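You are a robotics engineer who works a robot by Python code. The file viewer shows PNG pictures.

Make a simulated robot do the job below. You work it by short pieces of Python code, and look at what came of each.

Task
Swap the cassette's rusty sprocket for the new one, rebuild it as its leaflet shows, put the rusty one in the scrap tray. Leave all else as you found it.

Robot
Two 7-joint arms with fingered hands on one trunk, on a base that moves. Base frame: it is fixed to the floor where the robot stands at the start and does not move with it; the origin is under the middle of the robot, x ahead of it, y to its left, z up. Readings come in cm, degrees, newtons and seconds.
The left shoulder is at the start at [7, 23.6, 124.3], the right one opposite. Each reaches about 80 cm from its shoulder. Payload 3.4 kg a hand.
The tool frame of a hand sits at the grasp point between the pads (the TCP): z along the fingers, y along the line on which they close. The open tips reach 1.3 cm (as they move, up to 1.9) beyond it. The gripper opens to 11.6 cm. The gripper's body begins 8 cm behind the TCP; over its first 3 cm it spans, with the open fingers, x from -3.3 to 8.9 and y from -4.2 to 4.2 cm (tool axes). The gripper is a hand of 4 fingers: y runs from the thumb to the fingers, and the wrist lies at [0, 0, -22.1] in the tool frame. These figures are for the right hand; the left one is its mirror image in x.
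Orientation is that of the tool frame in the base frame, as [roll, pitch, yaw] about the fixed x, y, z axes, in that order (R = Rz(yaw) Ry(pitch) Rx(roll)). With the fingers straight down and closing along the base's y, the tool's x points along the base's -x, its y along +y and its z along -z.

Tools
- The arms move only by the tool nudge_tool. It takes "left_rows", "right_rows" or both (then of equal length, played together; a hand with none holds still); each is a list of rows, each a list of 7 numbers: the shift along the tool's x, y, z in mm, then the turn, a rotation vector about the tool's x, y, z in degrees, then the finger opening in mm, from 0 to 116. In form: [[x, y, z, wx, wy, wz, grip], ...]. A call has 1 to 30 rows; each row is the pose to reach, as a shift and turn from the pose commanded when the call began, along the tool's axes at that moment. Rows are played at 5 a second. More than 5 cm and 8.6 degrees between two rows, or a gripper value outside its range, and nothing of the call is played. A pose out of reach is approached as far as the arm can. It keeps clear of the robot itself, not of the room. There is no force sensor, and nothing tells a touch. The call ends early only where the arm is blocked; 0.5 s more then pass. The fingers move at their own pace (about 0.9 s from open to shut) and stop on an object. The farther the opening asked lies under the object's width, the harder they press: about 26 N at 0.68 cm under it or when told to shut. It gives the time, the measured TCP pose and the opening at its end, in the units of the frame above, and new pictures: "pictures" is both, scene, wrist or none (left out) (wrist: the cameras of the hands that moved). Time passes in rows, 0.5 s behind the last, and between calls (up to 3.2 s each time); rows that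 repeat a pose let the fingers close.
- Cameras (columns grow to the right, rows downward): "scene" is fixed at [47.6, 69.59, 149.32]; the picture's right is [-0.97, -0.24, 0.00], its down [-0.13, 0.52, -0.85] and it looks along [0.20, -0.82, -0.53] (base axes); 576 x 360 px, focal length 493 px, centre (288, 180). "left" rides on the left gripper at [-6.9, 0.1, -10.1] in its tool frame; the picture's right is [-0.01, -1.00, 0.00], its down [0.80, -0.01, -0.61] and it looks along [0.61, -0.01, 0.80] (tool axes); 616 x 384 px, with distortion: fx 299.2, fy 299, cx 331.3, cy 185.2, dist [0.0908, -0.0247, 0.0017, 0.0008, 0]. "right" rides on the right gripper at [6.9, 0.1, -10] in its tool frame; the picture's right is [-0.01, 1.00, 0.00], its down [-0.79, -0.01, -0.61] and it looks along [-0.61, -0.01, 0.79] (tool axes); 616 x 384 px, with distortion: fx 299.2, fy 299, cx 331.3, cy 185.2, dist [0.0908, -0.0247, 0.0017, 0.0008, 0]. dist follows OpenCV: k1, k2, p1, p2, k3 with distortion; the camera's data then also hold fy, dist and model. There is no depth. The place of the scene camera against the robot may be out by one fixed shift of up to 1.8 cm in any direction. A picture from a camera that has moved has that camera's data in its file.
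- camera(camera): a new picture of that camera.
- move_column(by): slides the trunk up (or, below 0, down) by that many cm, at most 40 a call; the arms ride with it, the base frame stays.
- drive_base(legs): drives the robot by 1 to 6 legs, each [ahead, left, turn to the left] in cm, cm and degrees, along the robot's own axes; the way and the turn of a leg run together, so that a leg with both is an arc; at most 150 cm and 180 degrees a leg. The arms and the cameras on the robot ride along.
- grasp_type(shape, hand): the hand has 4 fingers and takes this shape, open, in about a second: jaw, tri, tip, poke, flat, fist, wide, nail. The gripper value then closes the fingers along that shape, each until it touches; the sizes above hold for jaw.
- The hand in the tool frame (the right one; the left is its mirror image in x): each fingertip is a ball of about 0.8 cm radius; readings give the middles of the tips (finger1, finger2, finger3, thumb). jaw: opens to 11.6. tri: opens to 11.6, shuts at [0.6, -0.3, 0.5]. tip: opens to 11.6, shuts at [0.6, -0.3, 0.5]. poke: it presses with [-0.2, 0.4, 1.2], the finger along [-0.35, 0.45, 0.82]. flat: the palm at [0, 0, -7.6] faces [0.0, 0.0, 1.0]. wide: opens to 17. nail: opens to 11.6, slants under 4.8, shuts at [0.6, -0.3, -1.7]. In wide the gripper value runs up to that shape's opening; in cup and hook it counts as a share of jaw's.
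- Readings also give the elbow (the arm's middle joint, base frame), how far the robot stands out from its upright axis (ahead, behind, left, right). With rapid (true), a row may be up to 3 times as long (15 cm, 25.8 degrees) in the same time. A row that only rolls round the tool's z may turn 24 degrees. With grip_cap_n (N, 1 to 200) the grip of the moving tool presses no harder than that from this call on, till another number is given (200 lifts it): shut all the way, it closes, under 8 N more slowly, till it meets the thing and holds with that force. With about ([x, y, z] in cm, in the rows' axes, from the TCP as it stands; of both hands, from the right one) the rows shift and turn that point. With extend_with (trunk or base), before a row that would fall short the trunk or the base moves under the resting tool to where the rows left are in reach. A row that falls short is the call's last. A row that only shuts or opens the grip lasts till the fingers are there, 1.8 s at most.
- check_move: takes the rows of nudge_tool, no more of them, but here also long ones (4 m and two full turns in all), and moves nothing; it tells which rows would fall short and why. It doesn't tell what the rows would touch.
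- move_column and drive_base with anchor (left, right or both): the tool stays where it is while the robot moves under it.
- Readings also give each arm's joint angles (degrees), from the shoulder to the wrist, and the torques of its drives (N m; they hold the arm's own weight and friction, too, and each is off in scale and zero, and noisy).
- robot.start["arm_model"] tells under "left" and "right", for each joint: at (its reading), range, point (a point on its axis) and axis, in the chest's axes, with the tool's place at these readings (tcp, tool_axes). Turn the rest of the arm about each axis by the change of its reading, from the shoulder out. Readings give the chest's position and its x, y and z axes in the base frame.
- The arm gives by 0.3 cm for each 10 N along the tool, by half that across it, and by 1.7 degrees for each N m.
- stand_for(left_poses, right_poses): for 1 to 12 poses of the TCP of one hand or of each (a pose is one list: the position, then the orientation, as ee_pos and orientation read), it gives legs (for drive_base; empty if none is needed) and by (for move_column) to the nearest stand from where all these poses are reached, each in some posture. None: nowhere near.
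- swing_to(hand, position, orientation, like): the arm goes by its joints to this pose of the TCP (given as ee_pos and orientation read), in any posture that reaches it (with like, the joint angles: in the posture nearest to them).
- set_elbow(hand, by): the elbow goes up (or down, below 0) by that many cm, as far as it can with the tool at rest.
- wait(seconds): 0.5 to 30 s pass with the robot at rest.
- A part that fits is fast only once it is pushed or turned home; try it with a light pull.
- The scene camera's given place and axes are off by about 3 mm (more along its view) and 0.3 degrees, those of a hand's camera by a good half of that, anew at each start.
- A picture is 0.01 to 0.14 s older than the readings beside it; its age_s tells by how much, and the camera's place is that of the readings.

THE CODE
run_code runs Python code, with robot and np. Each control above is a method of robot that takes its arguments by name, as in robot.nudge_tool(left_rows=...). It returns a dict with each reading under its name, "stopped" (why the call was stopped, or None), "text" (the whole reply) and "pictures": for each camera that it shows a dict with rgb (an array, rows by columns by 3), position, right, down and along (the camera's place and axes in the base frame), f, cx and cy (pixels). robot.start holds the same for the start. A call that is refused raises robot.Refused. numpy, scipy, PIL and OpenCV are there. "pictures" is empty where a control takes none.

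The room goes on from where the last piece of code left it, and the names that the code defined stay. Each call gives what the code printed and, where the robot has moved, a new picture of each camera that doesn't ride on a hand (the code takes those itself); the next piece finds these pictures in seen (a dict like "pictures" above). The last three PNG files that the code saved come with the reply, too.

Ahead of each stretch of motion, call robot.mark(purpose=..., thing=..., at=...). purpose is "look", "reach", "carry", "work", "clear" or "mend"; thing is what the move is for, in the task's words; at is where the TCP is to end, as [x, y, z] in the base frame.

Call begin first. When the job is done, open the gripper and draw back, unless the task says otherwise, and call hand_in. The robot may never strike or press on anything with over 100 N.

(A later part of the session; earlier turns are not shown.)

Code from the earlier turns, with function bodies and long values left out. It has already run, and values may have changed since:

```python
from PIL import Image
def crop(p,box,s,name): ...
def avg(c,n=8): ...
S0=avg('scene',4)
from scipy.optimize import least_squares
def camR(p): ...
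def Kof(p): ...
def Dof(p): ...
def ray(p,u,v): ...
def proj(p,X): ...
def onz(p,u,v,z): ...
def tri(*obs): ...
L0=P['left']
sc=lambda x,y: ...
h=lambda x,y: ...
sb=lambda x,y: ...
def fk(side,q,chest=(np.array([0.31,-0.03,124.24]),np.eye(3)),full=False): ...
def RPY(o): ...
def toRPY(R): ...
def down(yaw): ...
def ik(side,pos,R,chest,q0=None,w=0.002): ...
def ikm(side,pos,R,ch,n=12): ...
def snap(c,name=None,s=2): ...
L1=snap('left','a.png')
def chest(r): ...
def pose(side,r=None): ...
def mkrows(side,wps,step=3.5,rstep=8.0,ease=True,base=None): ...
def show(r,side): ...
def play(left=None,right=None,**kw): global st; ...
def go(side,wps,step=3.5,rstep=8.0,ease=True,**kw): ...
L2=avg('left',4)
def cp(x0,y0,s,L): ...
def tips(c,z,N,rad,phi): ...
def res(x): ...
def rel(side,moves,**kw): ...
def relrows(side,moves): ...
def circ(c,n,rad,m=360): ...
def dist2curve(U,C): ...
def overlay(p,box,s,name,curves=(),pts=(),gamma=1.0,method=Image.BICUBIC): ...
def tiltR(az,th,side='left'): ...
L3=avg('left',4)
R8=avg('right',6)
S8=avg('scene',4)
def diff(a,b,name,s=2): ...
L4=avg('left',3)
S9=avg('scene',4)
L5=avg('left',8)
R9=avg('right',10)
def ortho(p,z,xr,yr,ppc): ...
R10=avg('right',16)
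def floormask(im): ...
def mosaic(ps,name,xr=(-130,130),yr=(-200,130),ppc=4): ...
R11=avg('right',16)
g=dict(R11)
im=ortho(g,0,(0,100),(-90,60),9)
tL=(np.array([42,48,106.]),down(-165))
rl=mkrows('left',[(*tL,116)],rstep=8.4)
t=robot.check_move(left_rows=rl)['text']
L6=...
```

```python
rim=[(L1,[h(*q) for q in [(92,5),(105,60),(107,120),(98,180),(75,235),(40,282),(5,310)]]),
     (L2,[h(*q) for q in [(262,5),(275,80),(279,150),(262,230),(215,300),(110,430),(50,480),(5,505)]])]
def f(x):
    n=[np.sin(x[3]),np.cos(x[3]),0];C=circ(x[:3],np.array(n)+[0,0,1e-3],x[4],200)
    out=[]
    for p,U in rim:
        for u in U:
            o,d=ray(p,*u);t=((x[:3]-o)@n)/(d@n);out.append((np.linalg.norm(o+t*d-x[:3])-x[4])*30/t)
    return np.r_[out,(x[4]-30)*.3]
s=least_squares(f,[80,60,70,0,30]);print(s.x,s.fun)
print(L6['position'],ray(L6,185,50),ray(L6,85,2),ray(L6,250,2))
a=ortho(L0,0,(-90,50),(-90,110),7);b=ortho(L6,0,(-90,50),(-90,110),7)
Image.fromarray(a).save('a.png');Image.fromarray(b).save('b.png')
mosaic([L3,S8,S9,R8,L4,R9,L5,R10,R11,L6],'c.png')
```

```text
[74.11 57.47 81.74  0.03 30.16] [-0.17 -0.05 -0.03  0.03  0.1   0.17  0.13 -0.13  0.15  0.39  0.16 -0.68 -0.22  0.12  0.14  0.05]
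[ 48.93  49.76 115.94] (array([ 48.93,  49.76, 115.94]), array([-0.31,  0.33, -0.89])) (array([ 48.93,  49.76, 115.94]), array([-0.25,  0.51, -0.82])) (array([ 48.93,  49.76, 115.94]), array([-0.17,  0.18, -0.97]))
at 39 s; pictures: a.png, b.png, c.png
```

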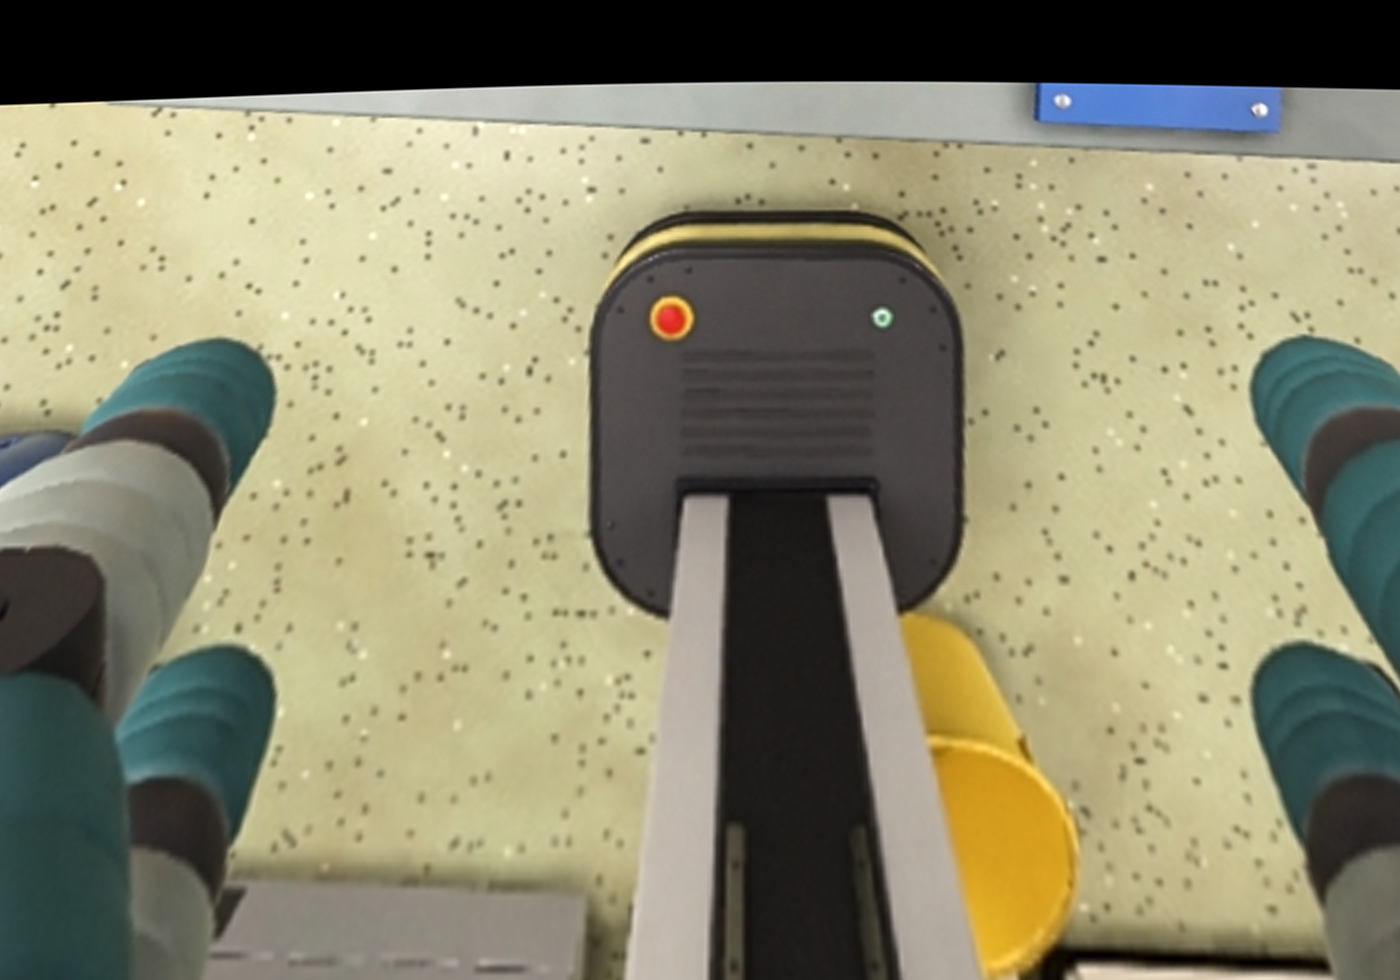

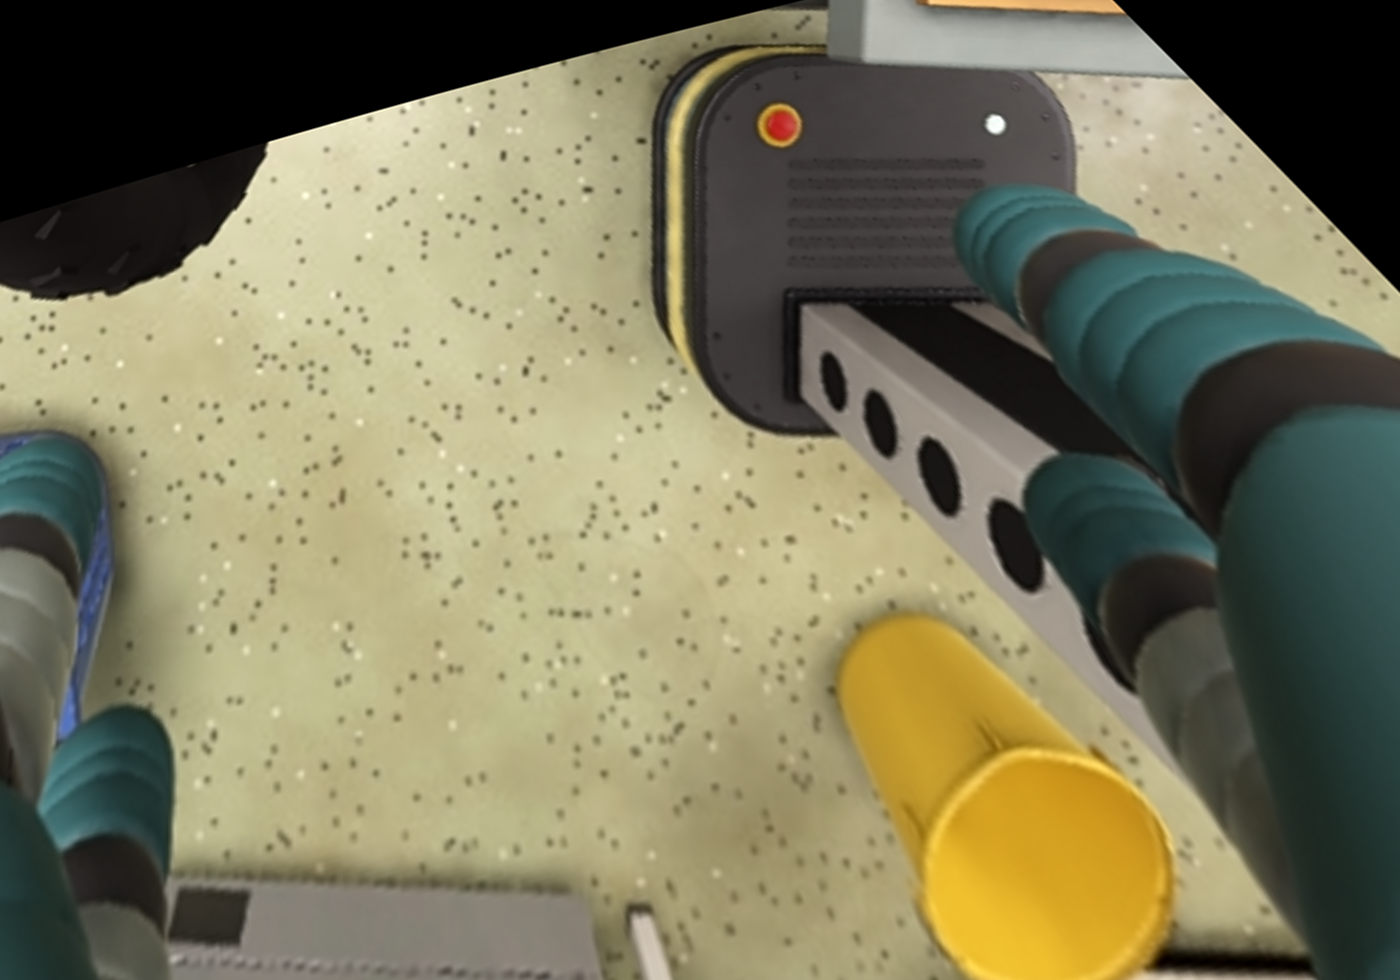

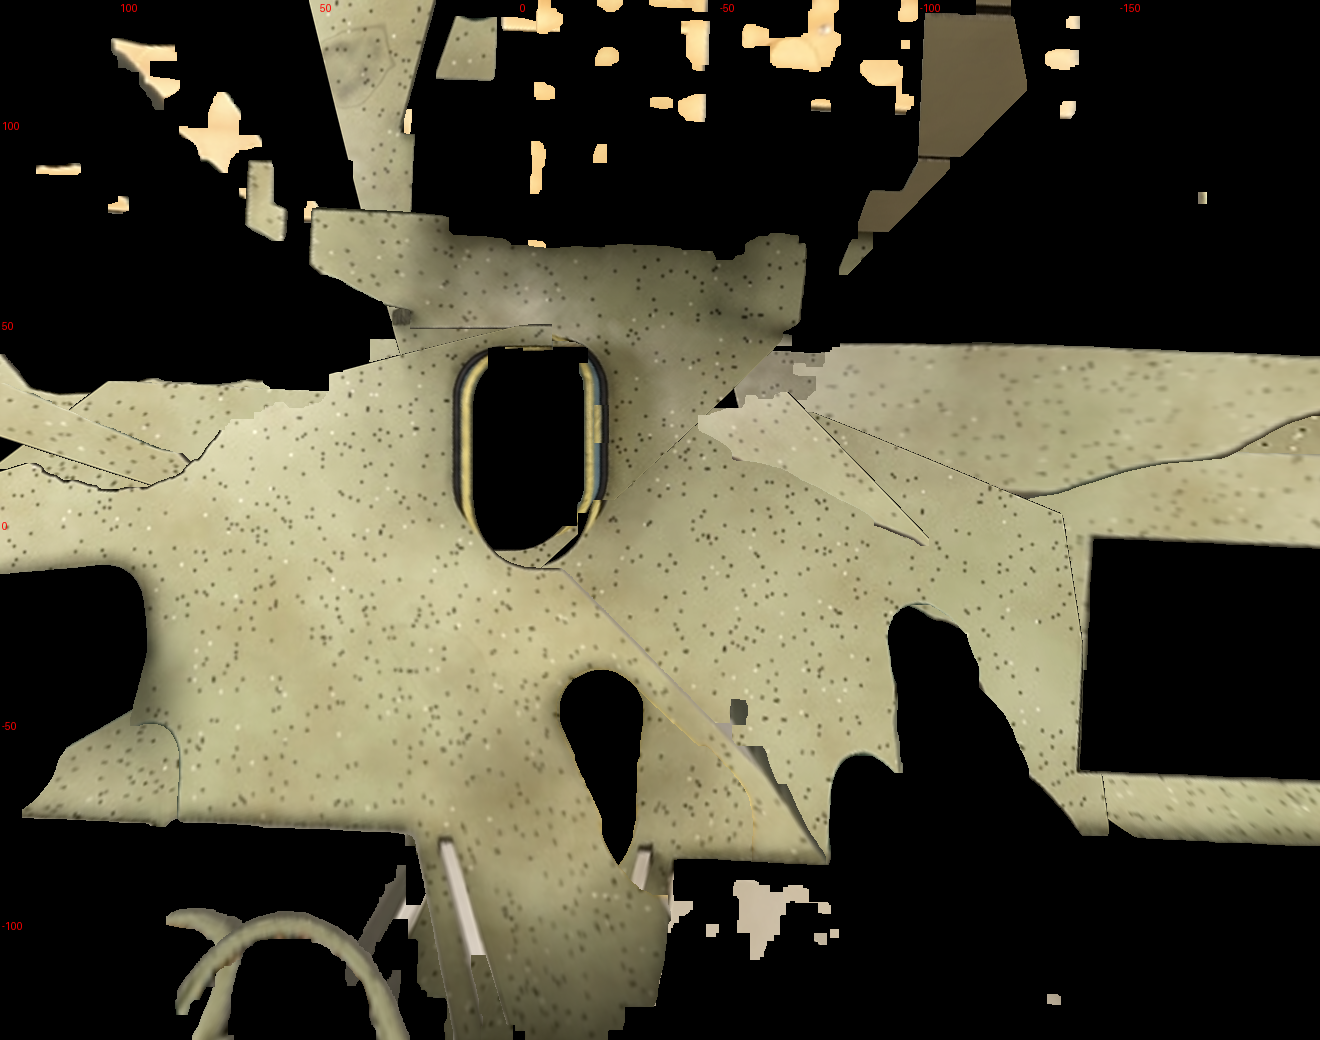

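```python
rl=mkrows('left',[([42,42,107],down(-140),116),([43,39,108],down(-60),116),([43,39,108],down(25),116)],rstep=8.5)
rr=mkrows('right',[([34,-66,97],down(-215),116)],rstep=8.5)
n=max(len(rr),len(rl));rr+=[rr[-1]]*(n-len(rr));rl+=[rl[-1]]*(n-len(rl));print(n)
t=robot.check_move(left_rows=rl,right_rows=rr)['text'];print(t)
if 'short' not in t:
    robot.mark(purpose='mend',thing='end cap',at=[43,39,108])
    play(left=rl,right=rr)
    L7=avg('left',12);R12=avg('right',12);crop(L7,(0,0,616,384),2.5,'a.png');crop(R12,(0,0,616,384),2.5,'b.png')
```

```text
24
left hand would fall short: row 23, 24 (row 23: joint 4, 6, 7 at its end (1 is at the shoulder); short by 0.0 cm and 61.0 degrees; another posture of the arm reaches the last pose; with extend_with the robot looks for a place from which the rows are in reach)
left fingertips at the last pose, as now bent (base frame): [[44.2, 32.3, 107.5], [47.6, 33.9, 107.5], [42.0, 45.9, 107.5], [38.6, 44.3, 107.5]]
right fingertips at the last pose, as now bent (base frame): [[36.4, -59.5, 96.6], [39.5, -61.7, 96.5], [32.0, -72.5, 96.6], [28.9, -70.3, 96.5]]
at 39 s; pictures: scene
```

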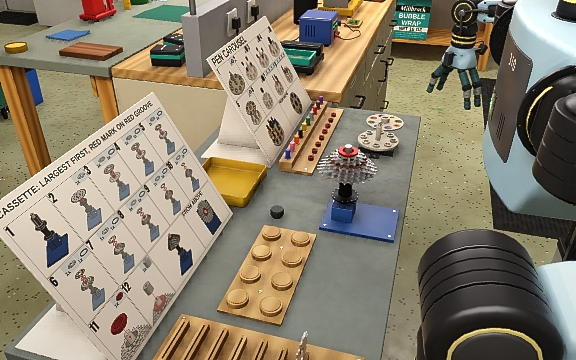

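```python
rl=mkrows('left',[([42,42,107],down(-140),116),([43,40,108],down(-60),116),([43,40,108],down(10),116)],rstep=8.5)
rr=mkrows('right',[([34,-66,97],down(-215),116)],rstep=8.5)
n=max(len(rr),len(rl));rr+=[rr[-1]]*(n-len(rr));rl+=[rl[-1]]*(n-len(rl));print(n)
t=robot.check_move(left_rows=rl,right_rows=rr)['text'];print(t)
if 'short' not in t:
    robot.mark(purpose='mend',thing='end cap',at=[43,40,108])
    play(left=rl,right=rr)
    L7=avg('left',12);R12=avg('right',12);crop(L7,(0,0,616,384),2.5,'a.png');crop(R12,(0,0,616,384),2.5,'b.png')
```

```text
22
every row is in reach
left fingertips at the last pose, as now bent (base frame): [[42.4, 33.3, 107.5], [46.1, 33.9, 107.5], [43.8, 46.9, 107.5], [40.0, 46.3, 107.5]]
right fingertips at the last pose, as now bent (base frame): [[36.4, -59.5, 96.6], [39.5, -61.7, 96.5], [32.0, -72.5, 96.6], [28.9, -70.3, 96.5]]
left t 44.3 pos [43.13, 39.88, 107.92] ori [-179.9, 0.2, 10.2] w 11.59 q [83.9, 131.8, -75.0, 141.7, -79.3, 93.4, 110.7] stopped None
right t 44.3 pos [34.08, -66.08, 96.95] ori [-179.8, -0.2, 145.4] w 11.52 q [90.2, 137.2, -101.0, 103.4, -92.8, 79.7, 91.2] stopped None
std 3.5890937029296426
std 4.246281183139732
at 44 s; pictures: scene, a.png, b.png
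```

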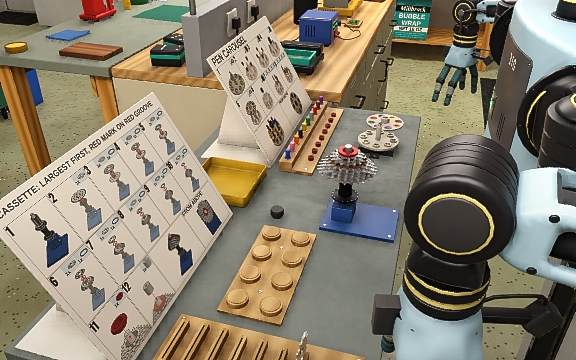

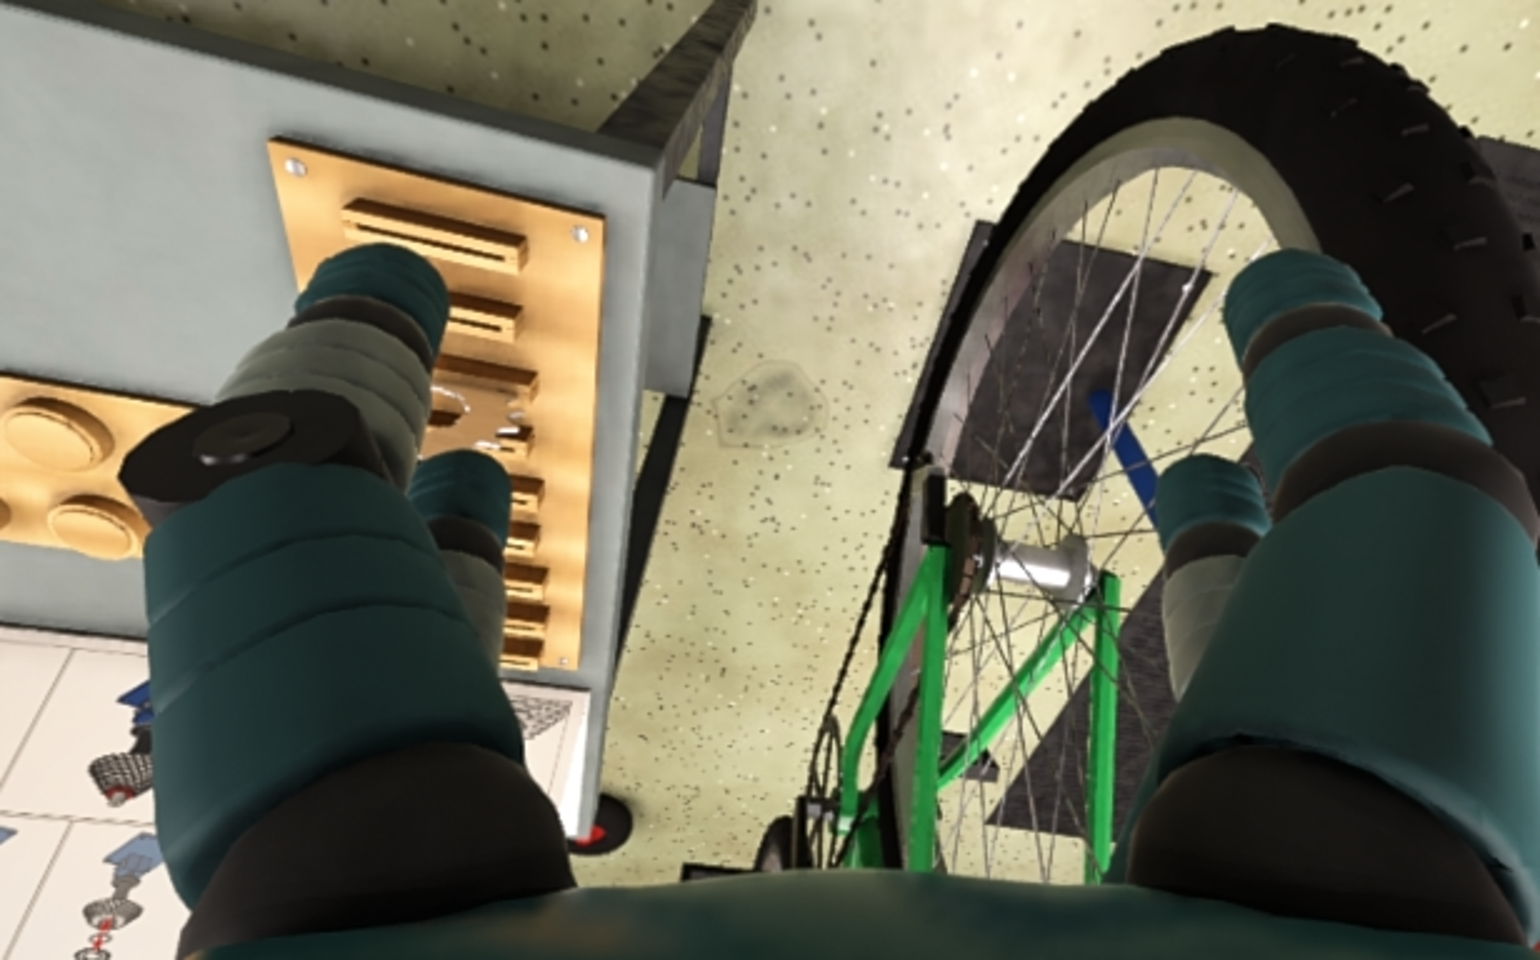

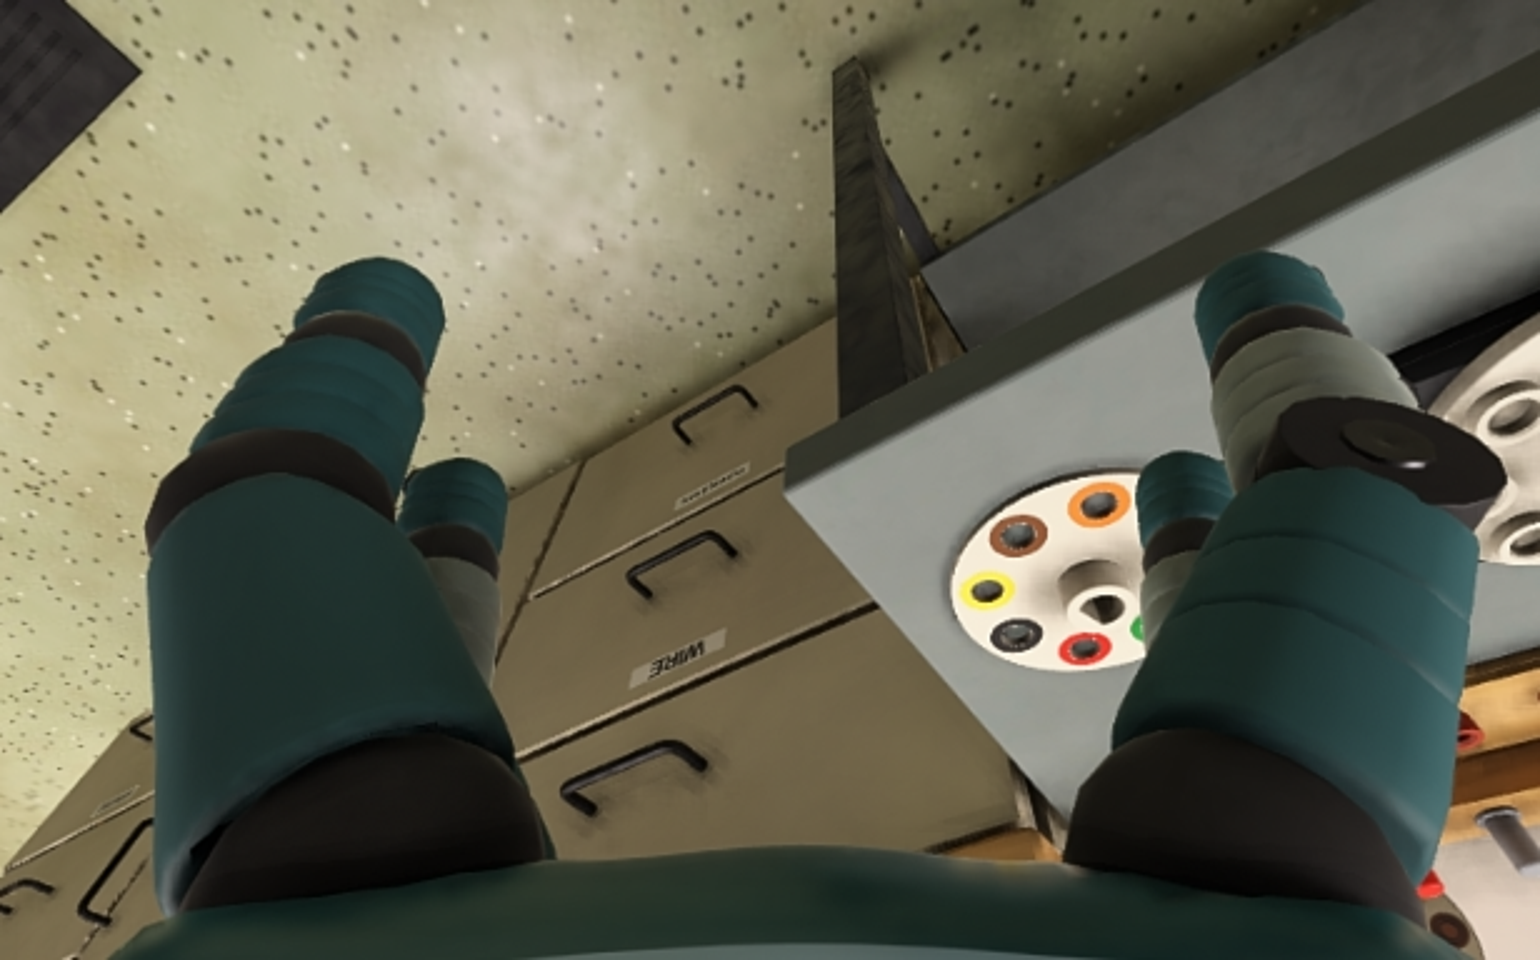

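```python
crop(L7,(340,60,520,220),7,'a.png');crop(L7,(230,0,420,350),4,'b.png');crop(R12,(0,0,480,200),3.3,'c.png')
```

```text
at 44 s; pictures: a.png, b.png, c.png
```

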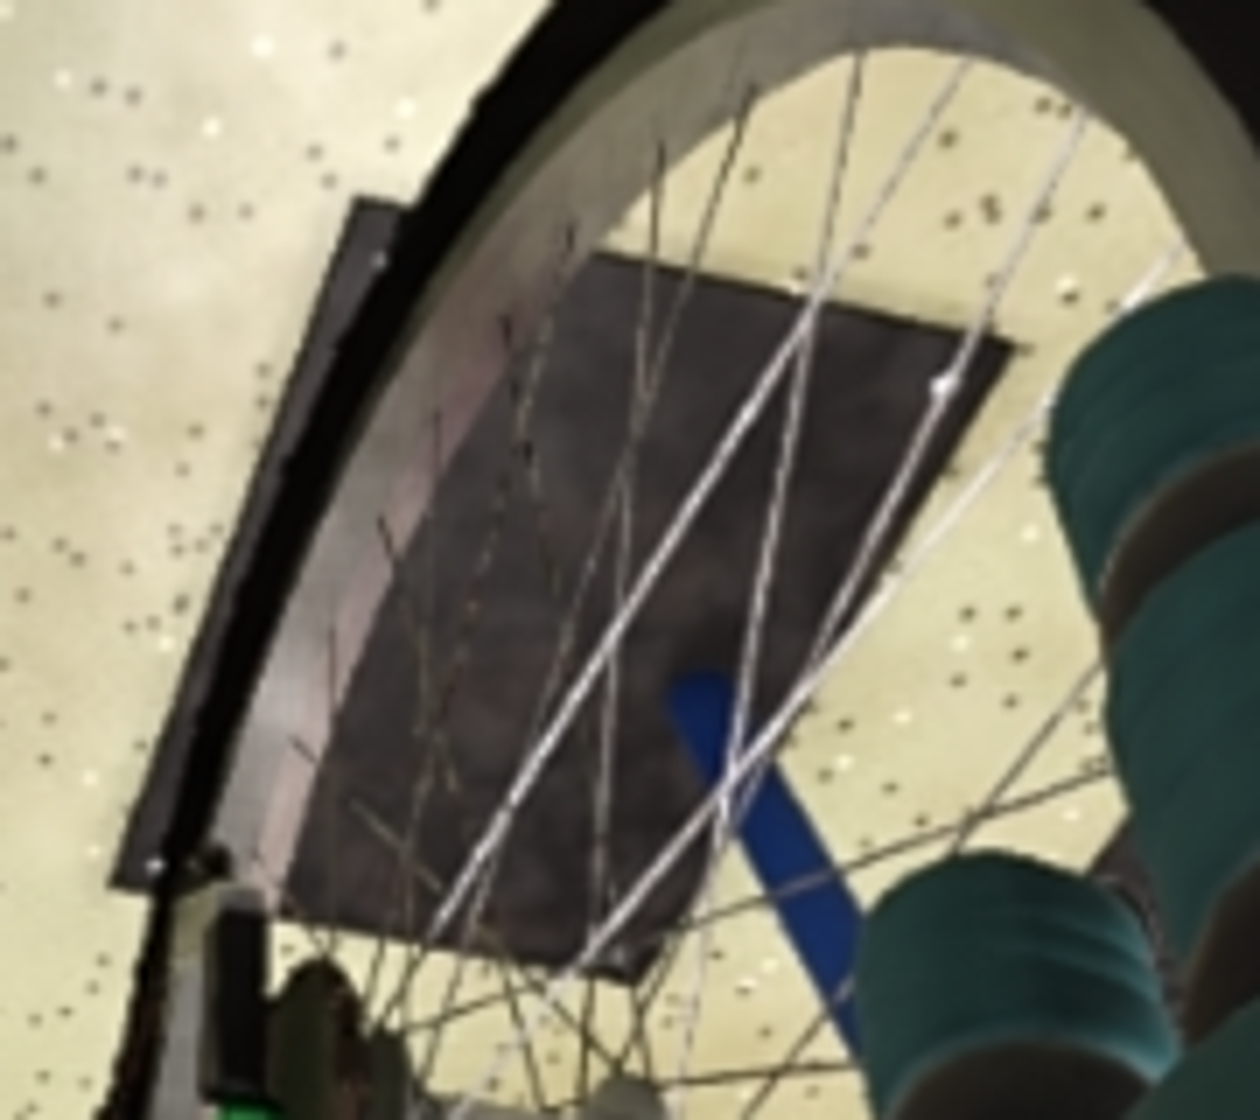

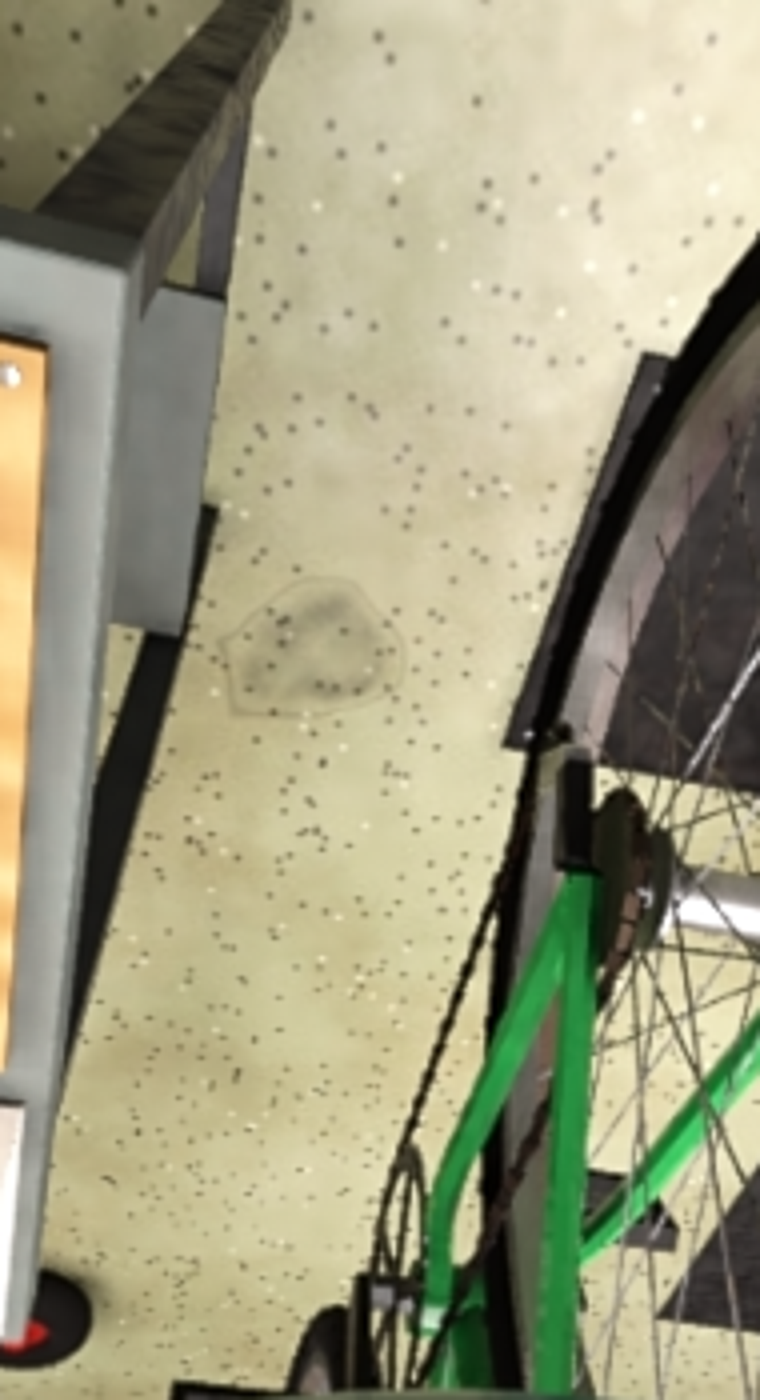

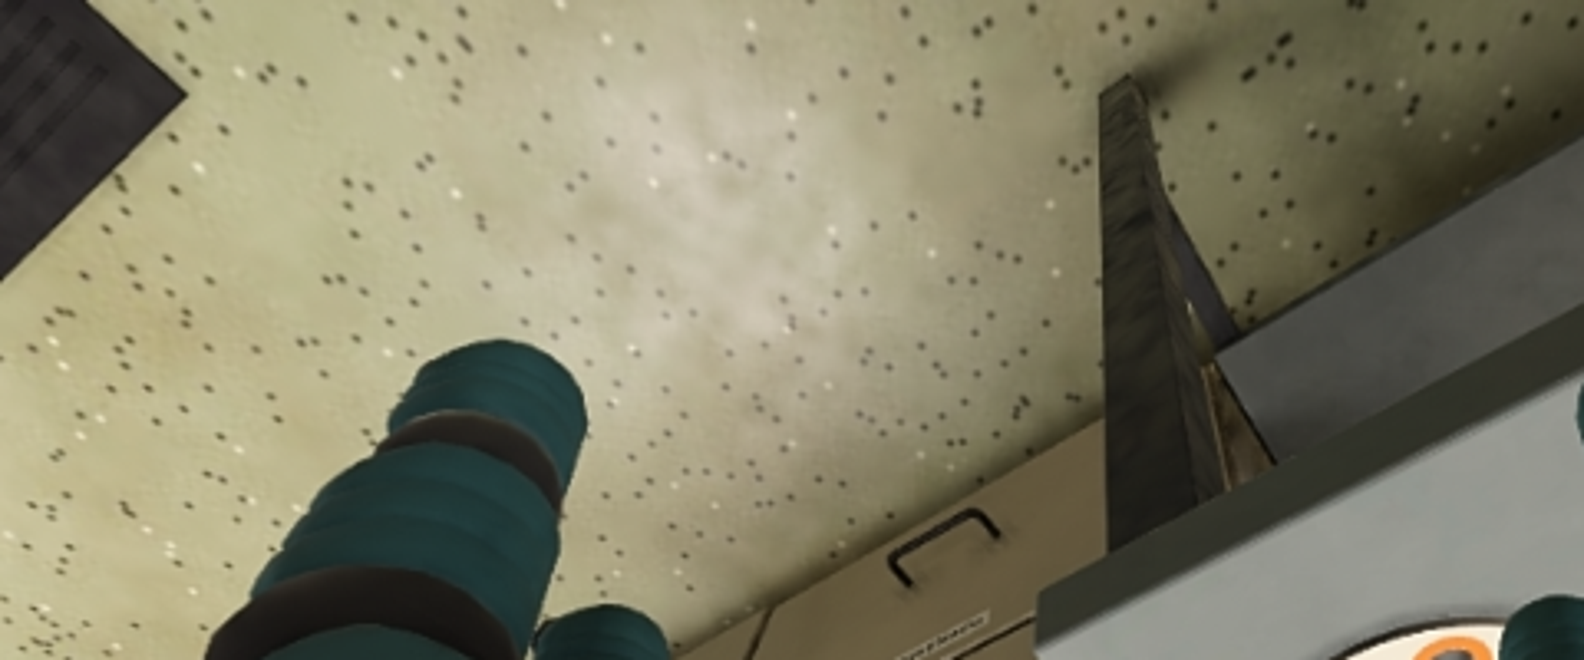

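```python
robot.mark(purpose='mend',thing='end cap',at=[15,-12,108])
st=robot.drive_base(legs=[[-28,-52,0]]);print(st['robot x, y, heading'],st['stopped']);show(st,'left');show(st,'right')
L8=avg('left',12);R13=avg('right',12);crop(L8,(0,0,616,384),2.5,'a.png');crop(R13,(0,0,616,384),2.5,'b.png')
```

```text
[-5.88, -54.68, 0.0] None
left t 47.8 pos [15.28, -11.49, 107.86] ori [179.8, -0.1, 10.2] w 11.59 q [84.0, 132.2, -75.2, 141.8, -79.3, 93.1, 110.4] stopped None
right t 47.8 pos [6.37, -117.55, 97.1] ori [179.9, 0.1, 145.0] w 11.52 q [90.2, 137.4, -101.0, 103.6, -92.7, 79.4, 91.7] stopped None
std 3.60255223990073
std 3.4081520447083378
at 48 s; pictures: scene, a.png, b.png
```

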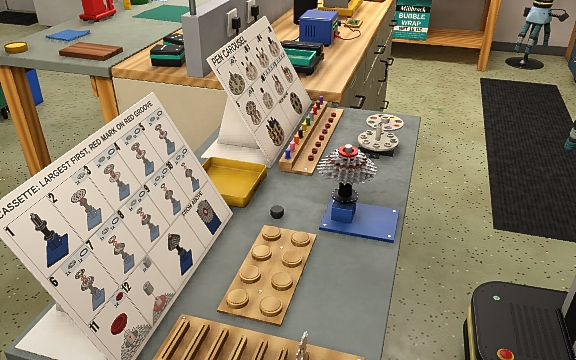

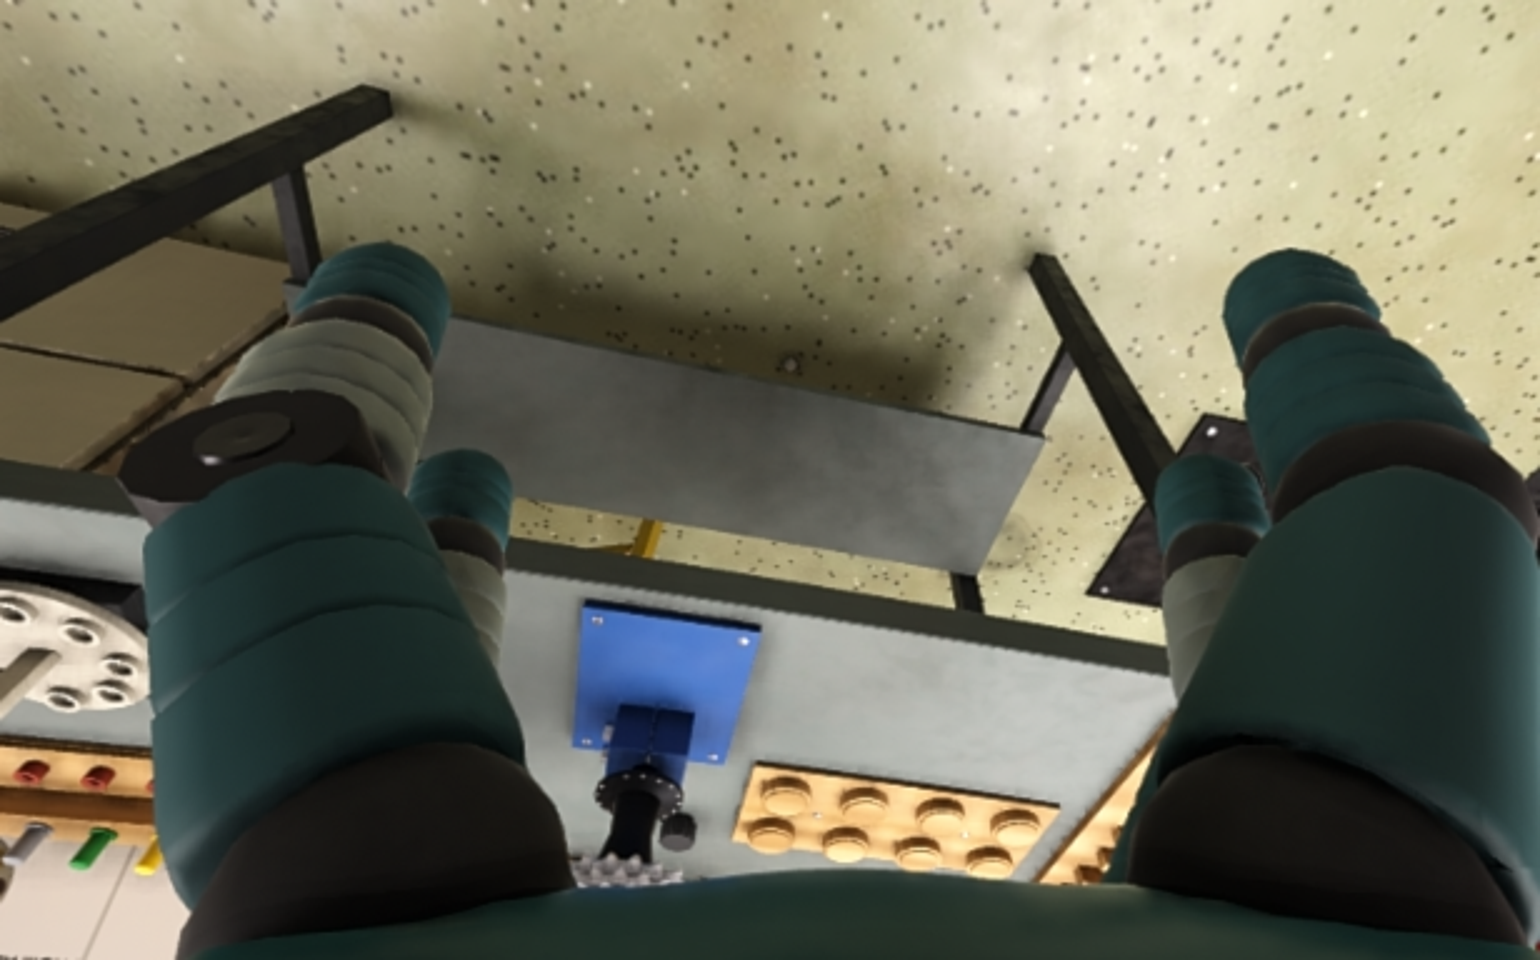

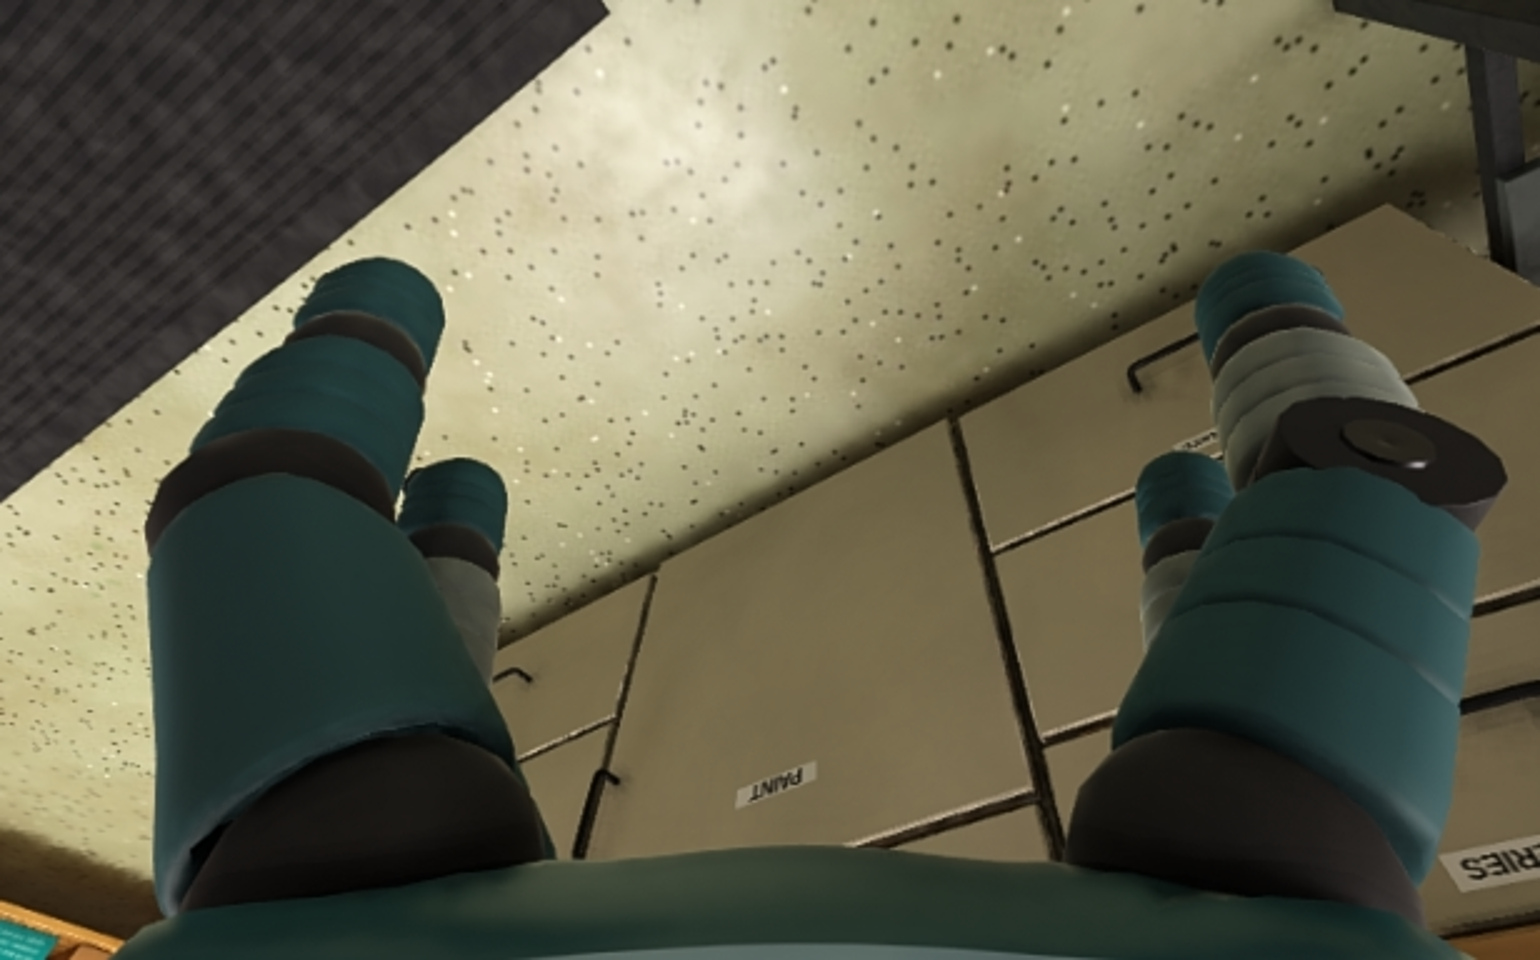

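```python
L8=avg('left',24)
overlay(L8,(296,126,336,166),24,'a.png',gamma=.6)
k=lambda x,y:(x/2.5-.5,y/2.5-.5)
print('cap',onz(L8,*k(790,365),1.0))
print('legs',onz(L8,*k(1043,257),0),onz(L8,*k(378,90),0))
# shelf corner from three views
a=(L8,*k(1044,436));b=(L5,*cp(300,0,4.5,[(412,168)])[0]);c=(R11,*cp(220,0,5,[(1104,1245)])[0])
print('shelf front-left',tri(a,b,c))
print('shelf back-left',tri((L8,*k(977,573)),(L5,*cp(300,0,4.5,[(821,312)])[0])))
print('table edge bottom',onz(L8,*k(800,572),82))
```

```text
std 3.416499798535541
cap [75.85 -7.68  1.  ]
legs [49.14 29.57  0.  ] [ 44.32 -70.64   0.  ]
shelf front-left (array([67.01, 30.66, 25.44]), [0.24, 0.04, 0.28])
shelf back-left (array([96.88, 29.53, 25.41]), [0.23, 0.23])
table edge bottom [44.9  -8.06 82.  ]
at 48 s; pictures: a.png
```

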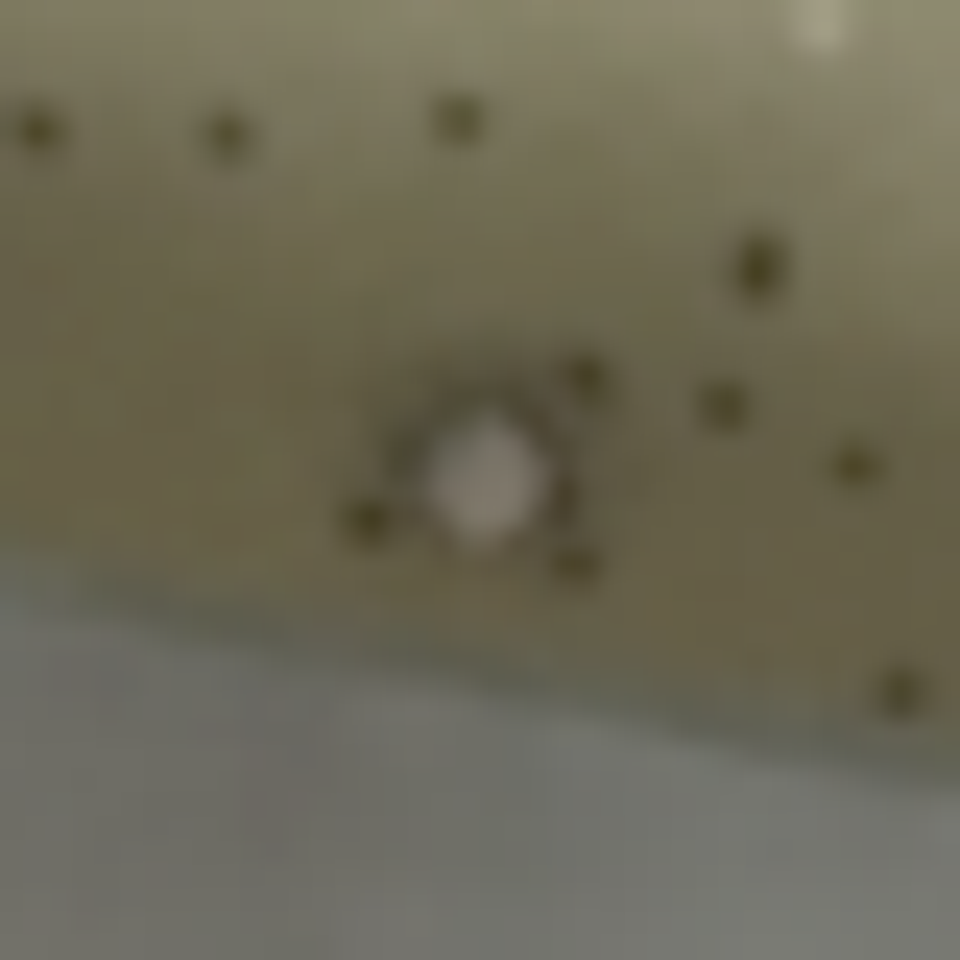

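```python
def fwdR(az,th,side='right'):
    """tool leans th toward azimuth az, camera on the upper side"""
    R=tiltR(az,th,side);return R@np.diag([-1,-1,1.])
for base in [(20,-3,52),(22,-3,52),(20,0,50)]:
    ch_=(np.array(base,float),np.eye(3))
    for az in [-20,0,30]:
        q,e=ik('right',np.array([76.5,-7.7,2.6]),fwdR(az,48),ch_,[60,30,-80,80,-80,40,-14]);_,_,pts=fk('right',q,ch_,True)
        print(base,az,q.round(),round(e,2),'elb',pts[3],'wr',pts[5])
ch=chest(st);q0=np.array(st['right_joint angles'])
tp=np.array([36,-66,96.]);Rt=fwdR(10,30)
q1,e=ik('right',tp,Rt,ch,[70,30,-80,110,-80,60,-14]);print(q1,e,toRPY(Rt))
for s in np.linspace(0,1,9):
    p,Rr,pts=fk('right',q0+(q1-q0)*s,ch,True);print(round(s,2),p,Rr[:,2],'elb',pts[3],'wr',pts[5])
print(st['left_elbow'],st['stands out'])
```

```text
(20, -3, 52) -20 [  59.   -3. -119.   51. -158.   63.   29.] 0.0 elb [ 49.25 -22.34  36.9 ] wr [61.02 -2.07 17.41]
(20, -3, 52) 0 [  71.    1. -138.   66. -161.   49.   37.] 0.01 elb [ 51.84 -25.13  41.04] wr [60.04 -7.7  17.42]
(20, -3, 52) 30 [  17.   10.  -37.   69. -161.   29.  -90.] 0.08 elb [ 36.72 -29.78  26.67] wr [ 62.29 -16.01  17.41]
(22, -3, 52) -20 [  59.   -1. -118.   58. -160.   67.   31.] 0.0 elb [ 51.33 -23.57  36.73] wr [61.02 -2.07 17.41]
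(22, -3, 52) 0 [  73.    0. -141.   71. -161.   52.   42.] 0.01 elb [ 54.18 -24.93  41.87] wr [60.04 -7.7  17.42]
(22, -3, 52) 30 [   7.    3.  -23.   74. -161.   33. -107.] 0.31 elb [ 34.92 -26.85  25.27] wr [ 62.38 -16.3   17.31]
(20, 0, 50) -20 [  62.    6. -115.   64. -161.   67.   28.] 0.0 elb [ 50.27 -23.77  35.92] wr [61.02 -2.07 17.41]
(20, 0, 50) 0 [  78.    5. -143.   75. -161.   49.   43.] 0.01 elb [ 53.04 -23.98  42.21] wr [60.04 -7.7  17.42]
(20, 0, 50) 30 [  29.   28.  -62.   77. -161.   27.  -61.] 0.01 elb [ 40.32 -33.93  28.58] wr [ 62.24 -15.94  17.42]
[  72.74   51.48  -96.06  133.69 -140.93   76.45  -10.49] 0.0015951092512772416 [180. -30.  10.]
0.0 [   6.28 -117.46   97.27] [ 0. -0. -1.] elb [-17.14 -98.61 125.  ] wr [   6.21 -117.4   119.42]
0.12 [  13.18 -116.21   97.35] [-0.04 -0.1  -0.99] elb [ -12.98 -101.64  125.59] wr [  14.18 -113.99  119.37]
0.25 [  19.96 -113.29   97.1 ] [-0.04 -0.2  -0.98] elb [  -8.32 -103.83  125.84] wr [  20.89 -108.95  118.8 ]
0.38 [  26.25 -108.66   96.57] [ 0.01 -0.27 -0.96] elb [  -3.35 -105.11  125.69] wr [  26.01 -102.64  117.88]
0.5 [  31.6  -102.35   95.88] [ 0.1  -0.31 -0.95] elb [   1.75 -105.44  125.14] wr [ 29.34 -95.51 116.83]
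0.62 [ 35.59 -94.53  95.23] [ 0.22 -0.29 -0.93] elb [   6.76 -104.81  124.2 ] wr [ 30.79 -88.04 115.85]
0.75 [ 37.81 -85.54  94.84] [ 0.33 -0.22 -0.92] elb [  11.48 -103.24  122.93] wr [ 30.43 -80.67 115.15]
0.88 [ 37.99 -75.83  95.01] [ 0.43 -0.09 -0.9 ] elb [  15.75 -100.78  121.39] wr [ 28.43 -73.84 114.89]
1.0 [ 36. -66.  96.] [ 0.49  0.09 -0.87] elb [ 19.39 -97.53 119.68] wr [ 25.08 -67.93 115.18]
[-15.16, -8.88, 128.01] [26.3, 26.3, 52.5, 70.7]
at 48 s; pictures: none, as the robot has not moved
```

```python
tp=np.array([33,-64,96.]);Rt=fwdR(10,25)
q1,e=ik('right',tp,Rt,ch,[70,30,-80,110,-100,60,-14]);print(q1,e)
robot.mark(purpose='mend',thing='end cap',at=[55,-10,22])
st=robot.swing_to(hand='right',position=tp.tolist(),orientation=toRPY(Rt).tolist(),like=q1.tolist());show(st,'right');print(st['stands out'],st['right_elbow'])
if st['stands out'][0]+st['robot x, y, heading'][0]<40.5 and not st['stopped']:
    st=robot.move_column(by=-40);print(st['stopped'])
    if not st['stopped']:
        st=robot.move_column(by=-34);print(st['stopped'])
    show(st,'right');show(st,'left');print(st['chest position'],st['stands out'])
    R14=snap('right','b.png');L9=snap('left','a.png')
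```

```text
[  73.14   46.57  -95.48  134.83 -135.5    81.77   -7.45] 0.001097787201625148
right t 50.6 pos [33.0, -63.94, 95.79] ori [179.9, -24.9, 9.9] w 11.52 q [71.4, 45.9, -94.0, 134.8, -136.0, 83.1, -7.6] stopped None
[43.0, 26.3, 52.4, 47.4] [20.99, -96.13, 118.68]
None
None
right t 61.0 pos [33.05, -63.96, 22.05] ori [-179.9, -24.8, 9.7] w 11.52 q [71.4, 46.0, -93.9, 134.8, -136.0, 83.1, -7.6] stopped None
left t 61.0 pos [15.19, -11.59, 34.04] ori [179.9, -0.1, 10.2] w 11.59 q [84.3, 132.1, -75.8, 141.8, -79.7, 93.0, 110.4] stopped None
[-5.87, -54.62, 51.58] [42.9, 26.3, 52.4, 47.5]
at 61 s; pictures: scene, b.png, a.png
```

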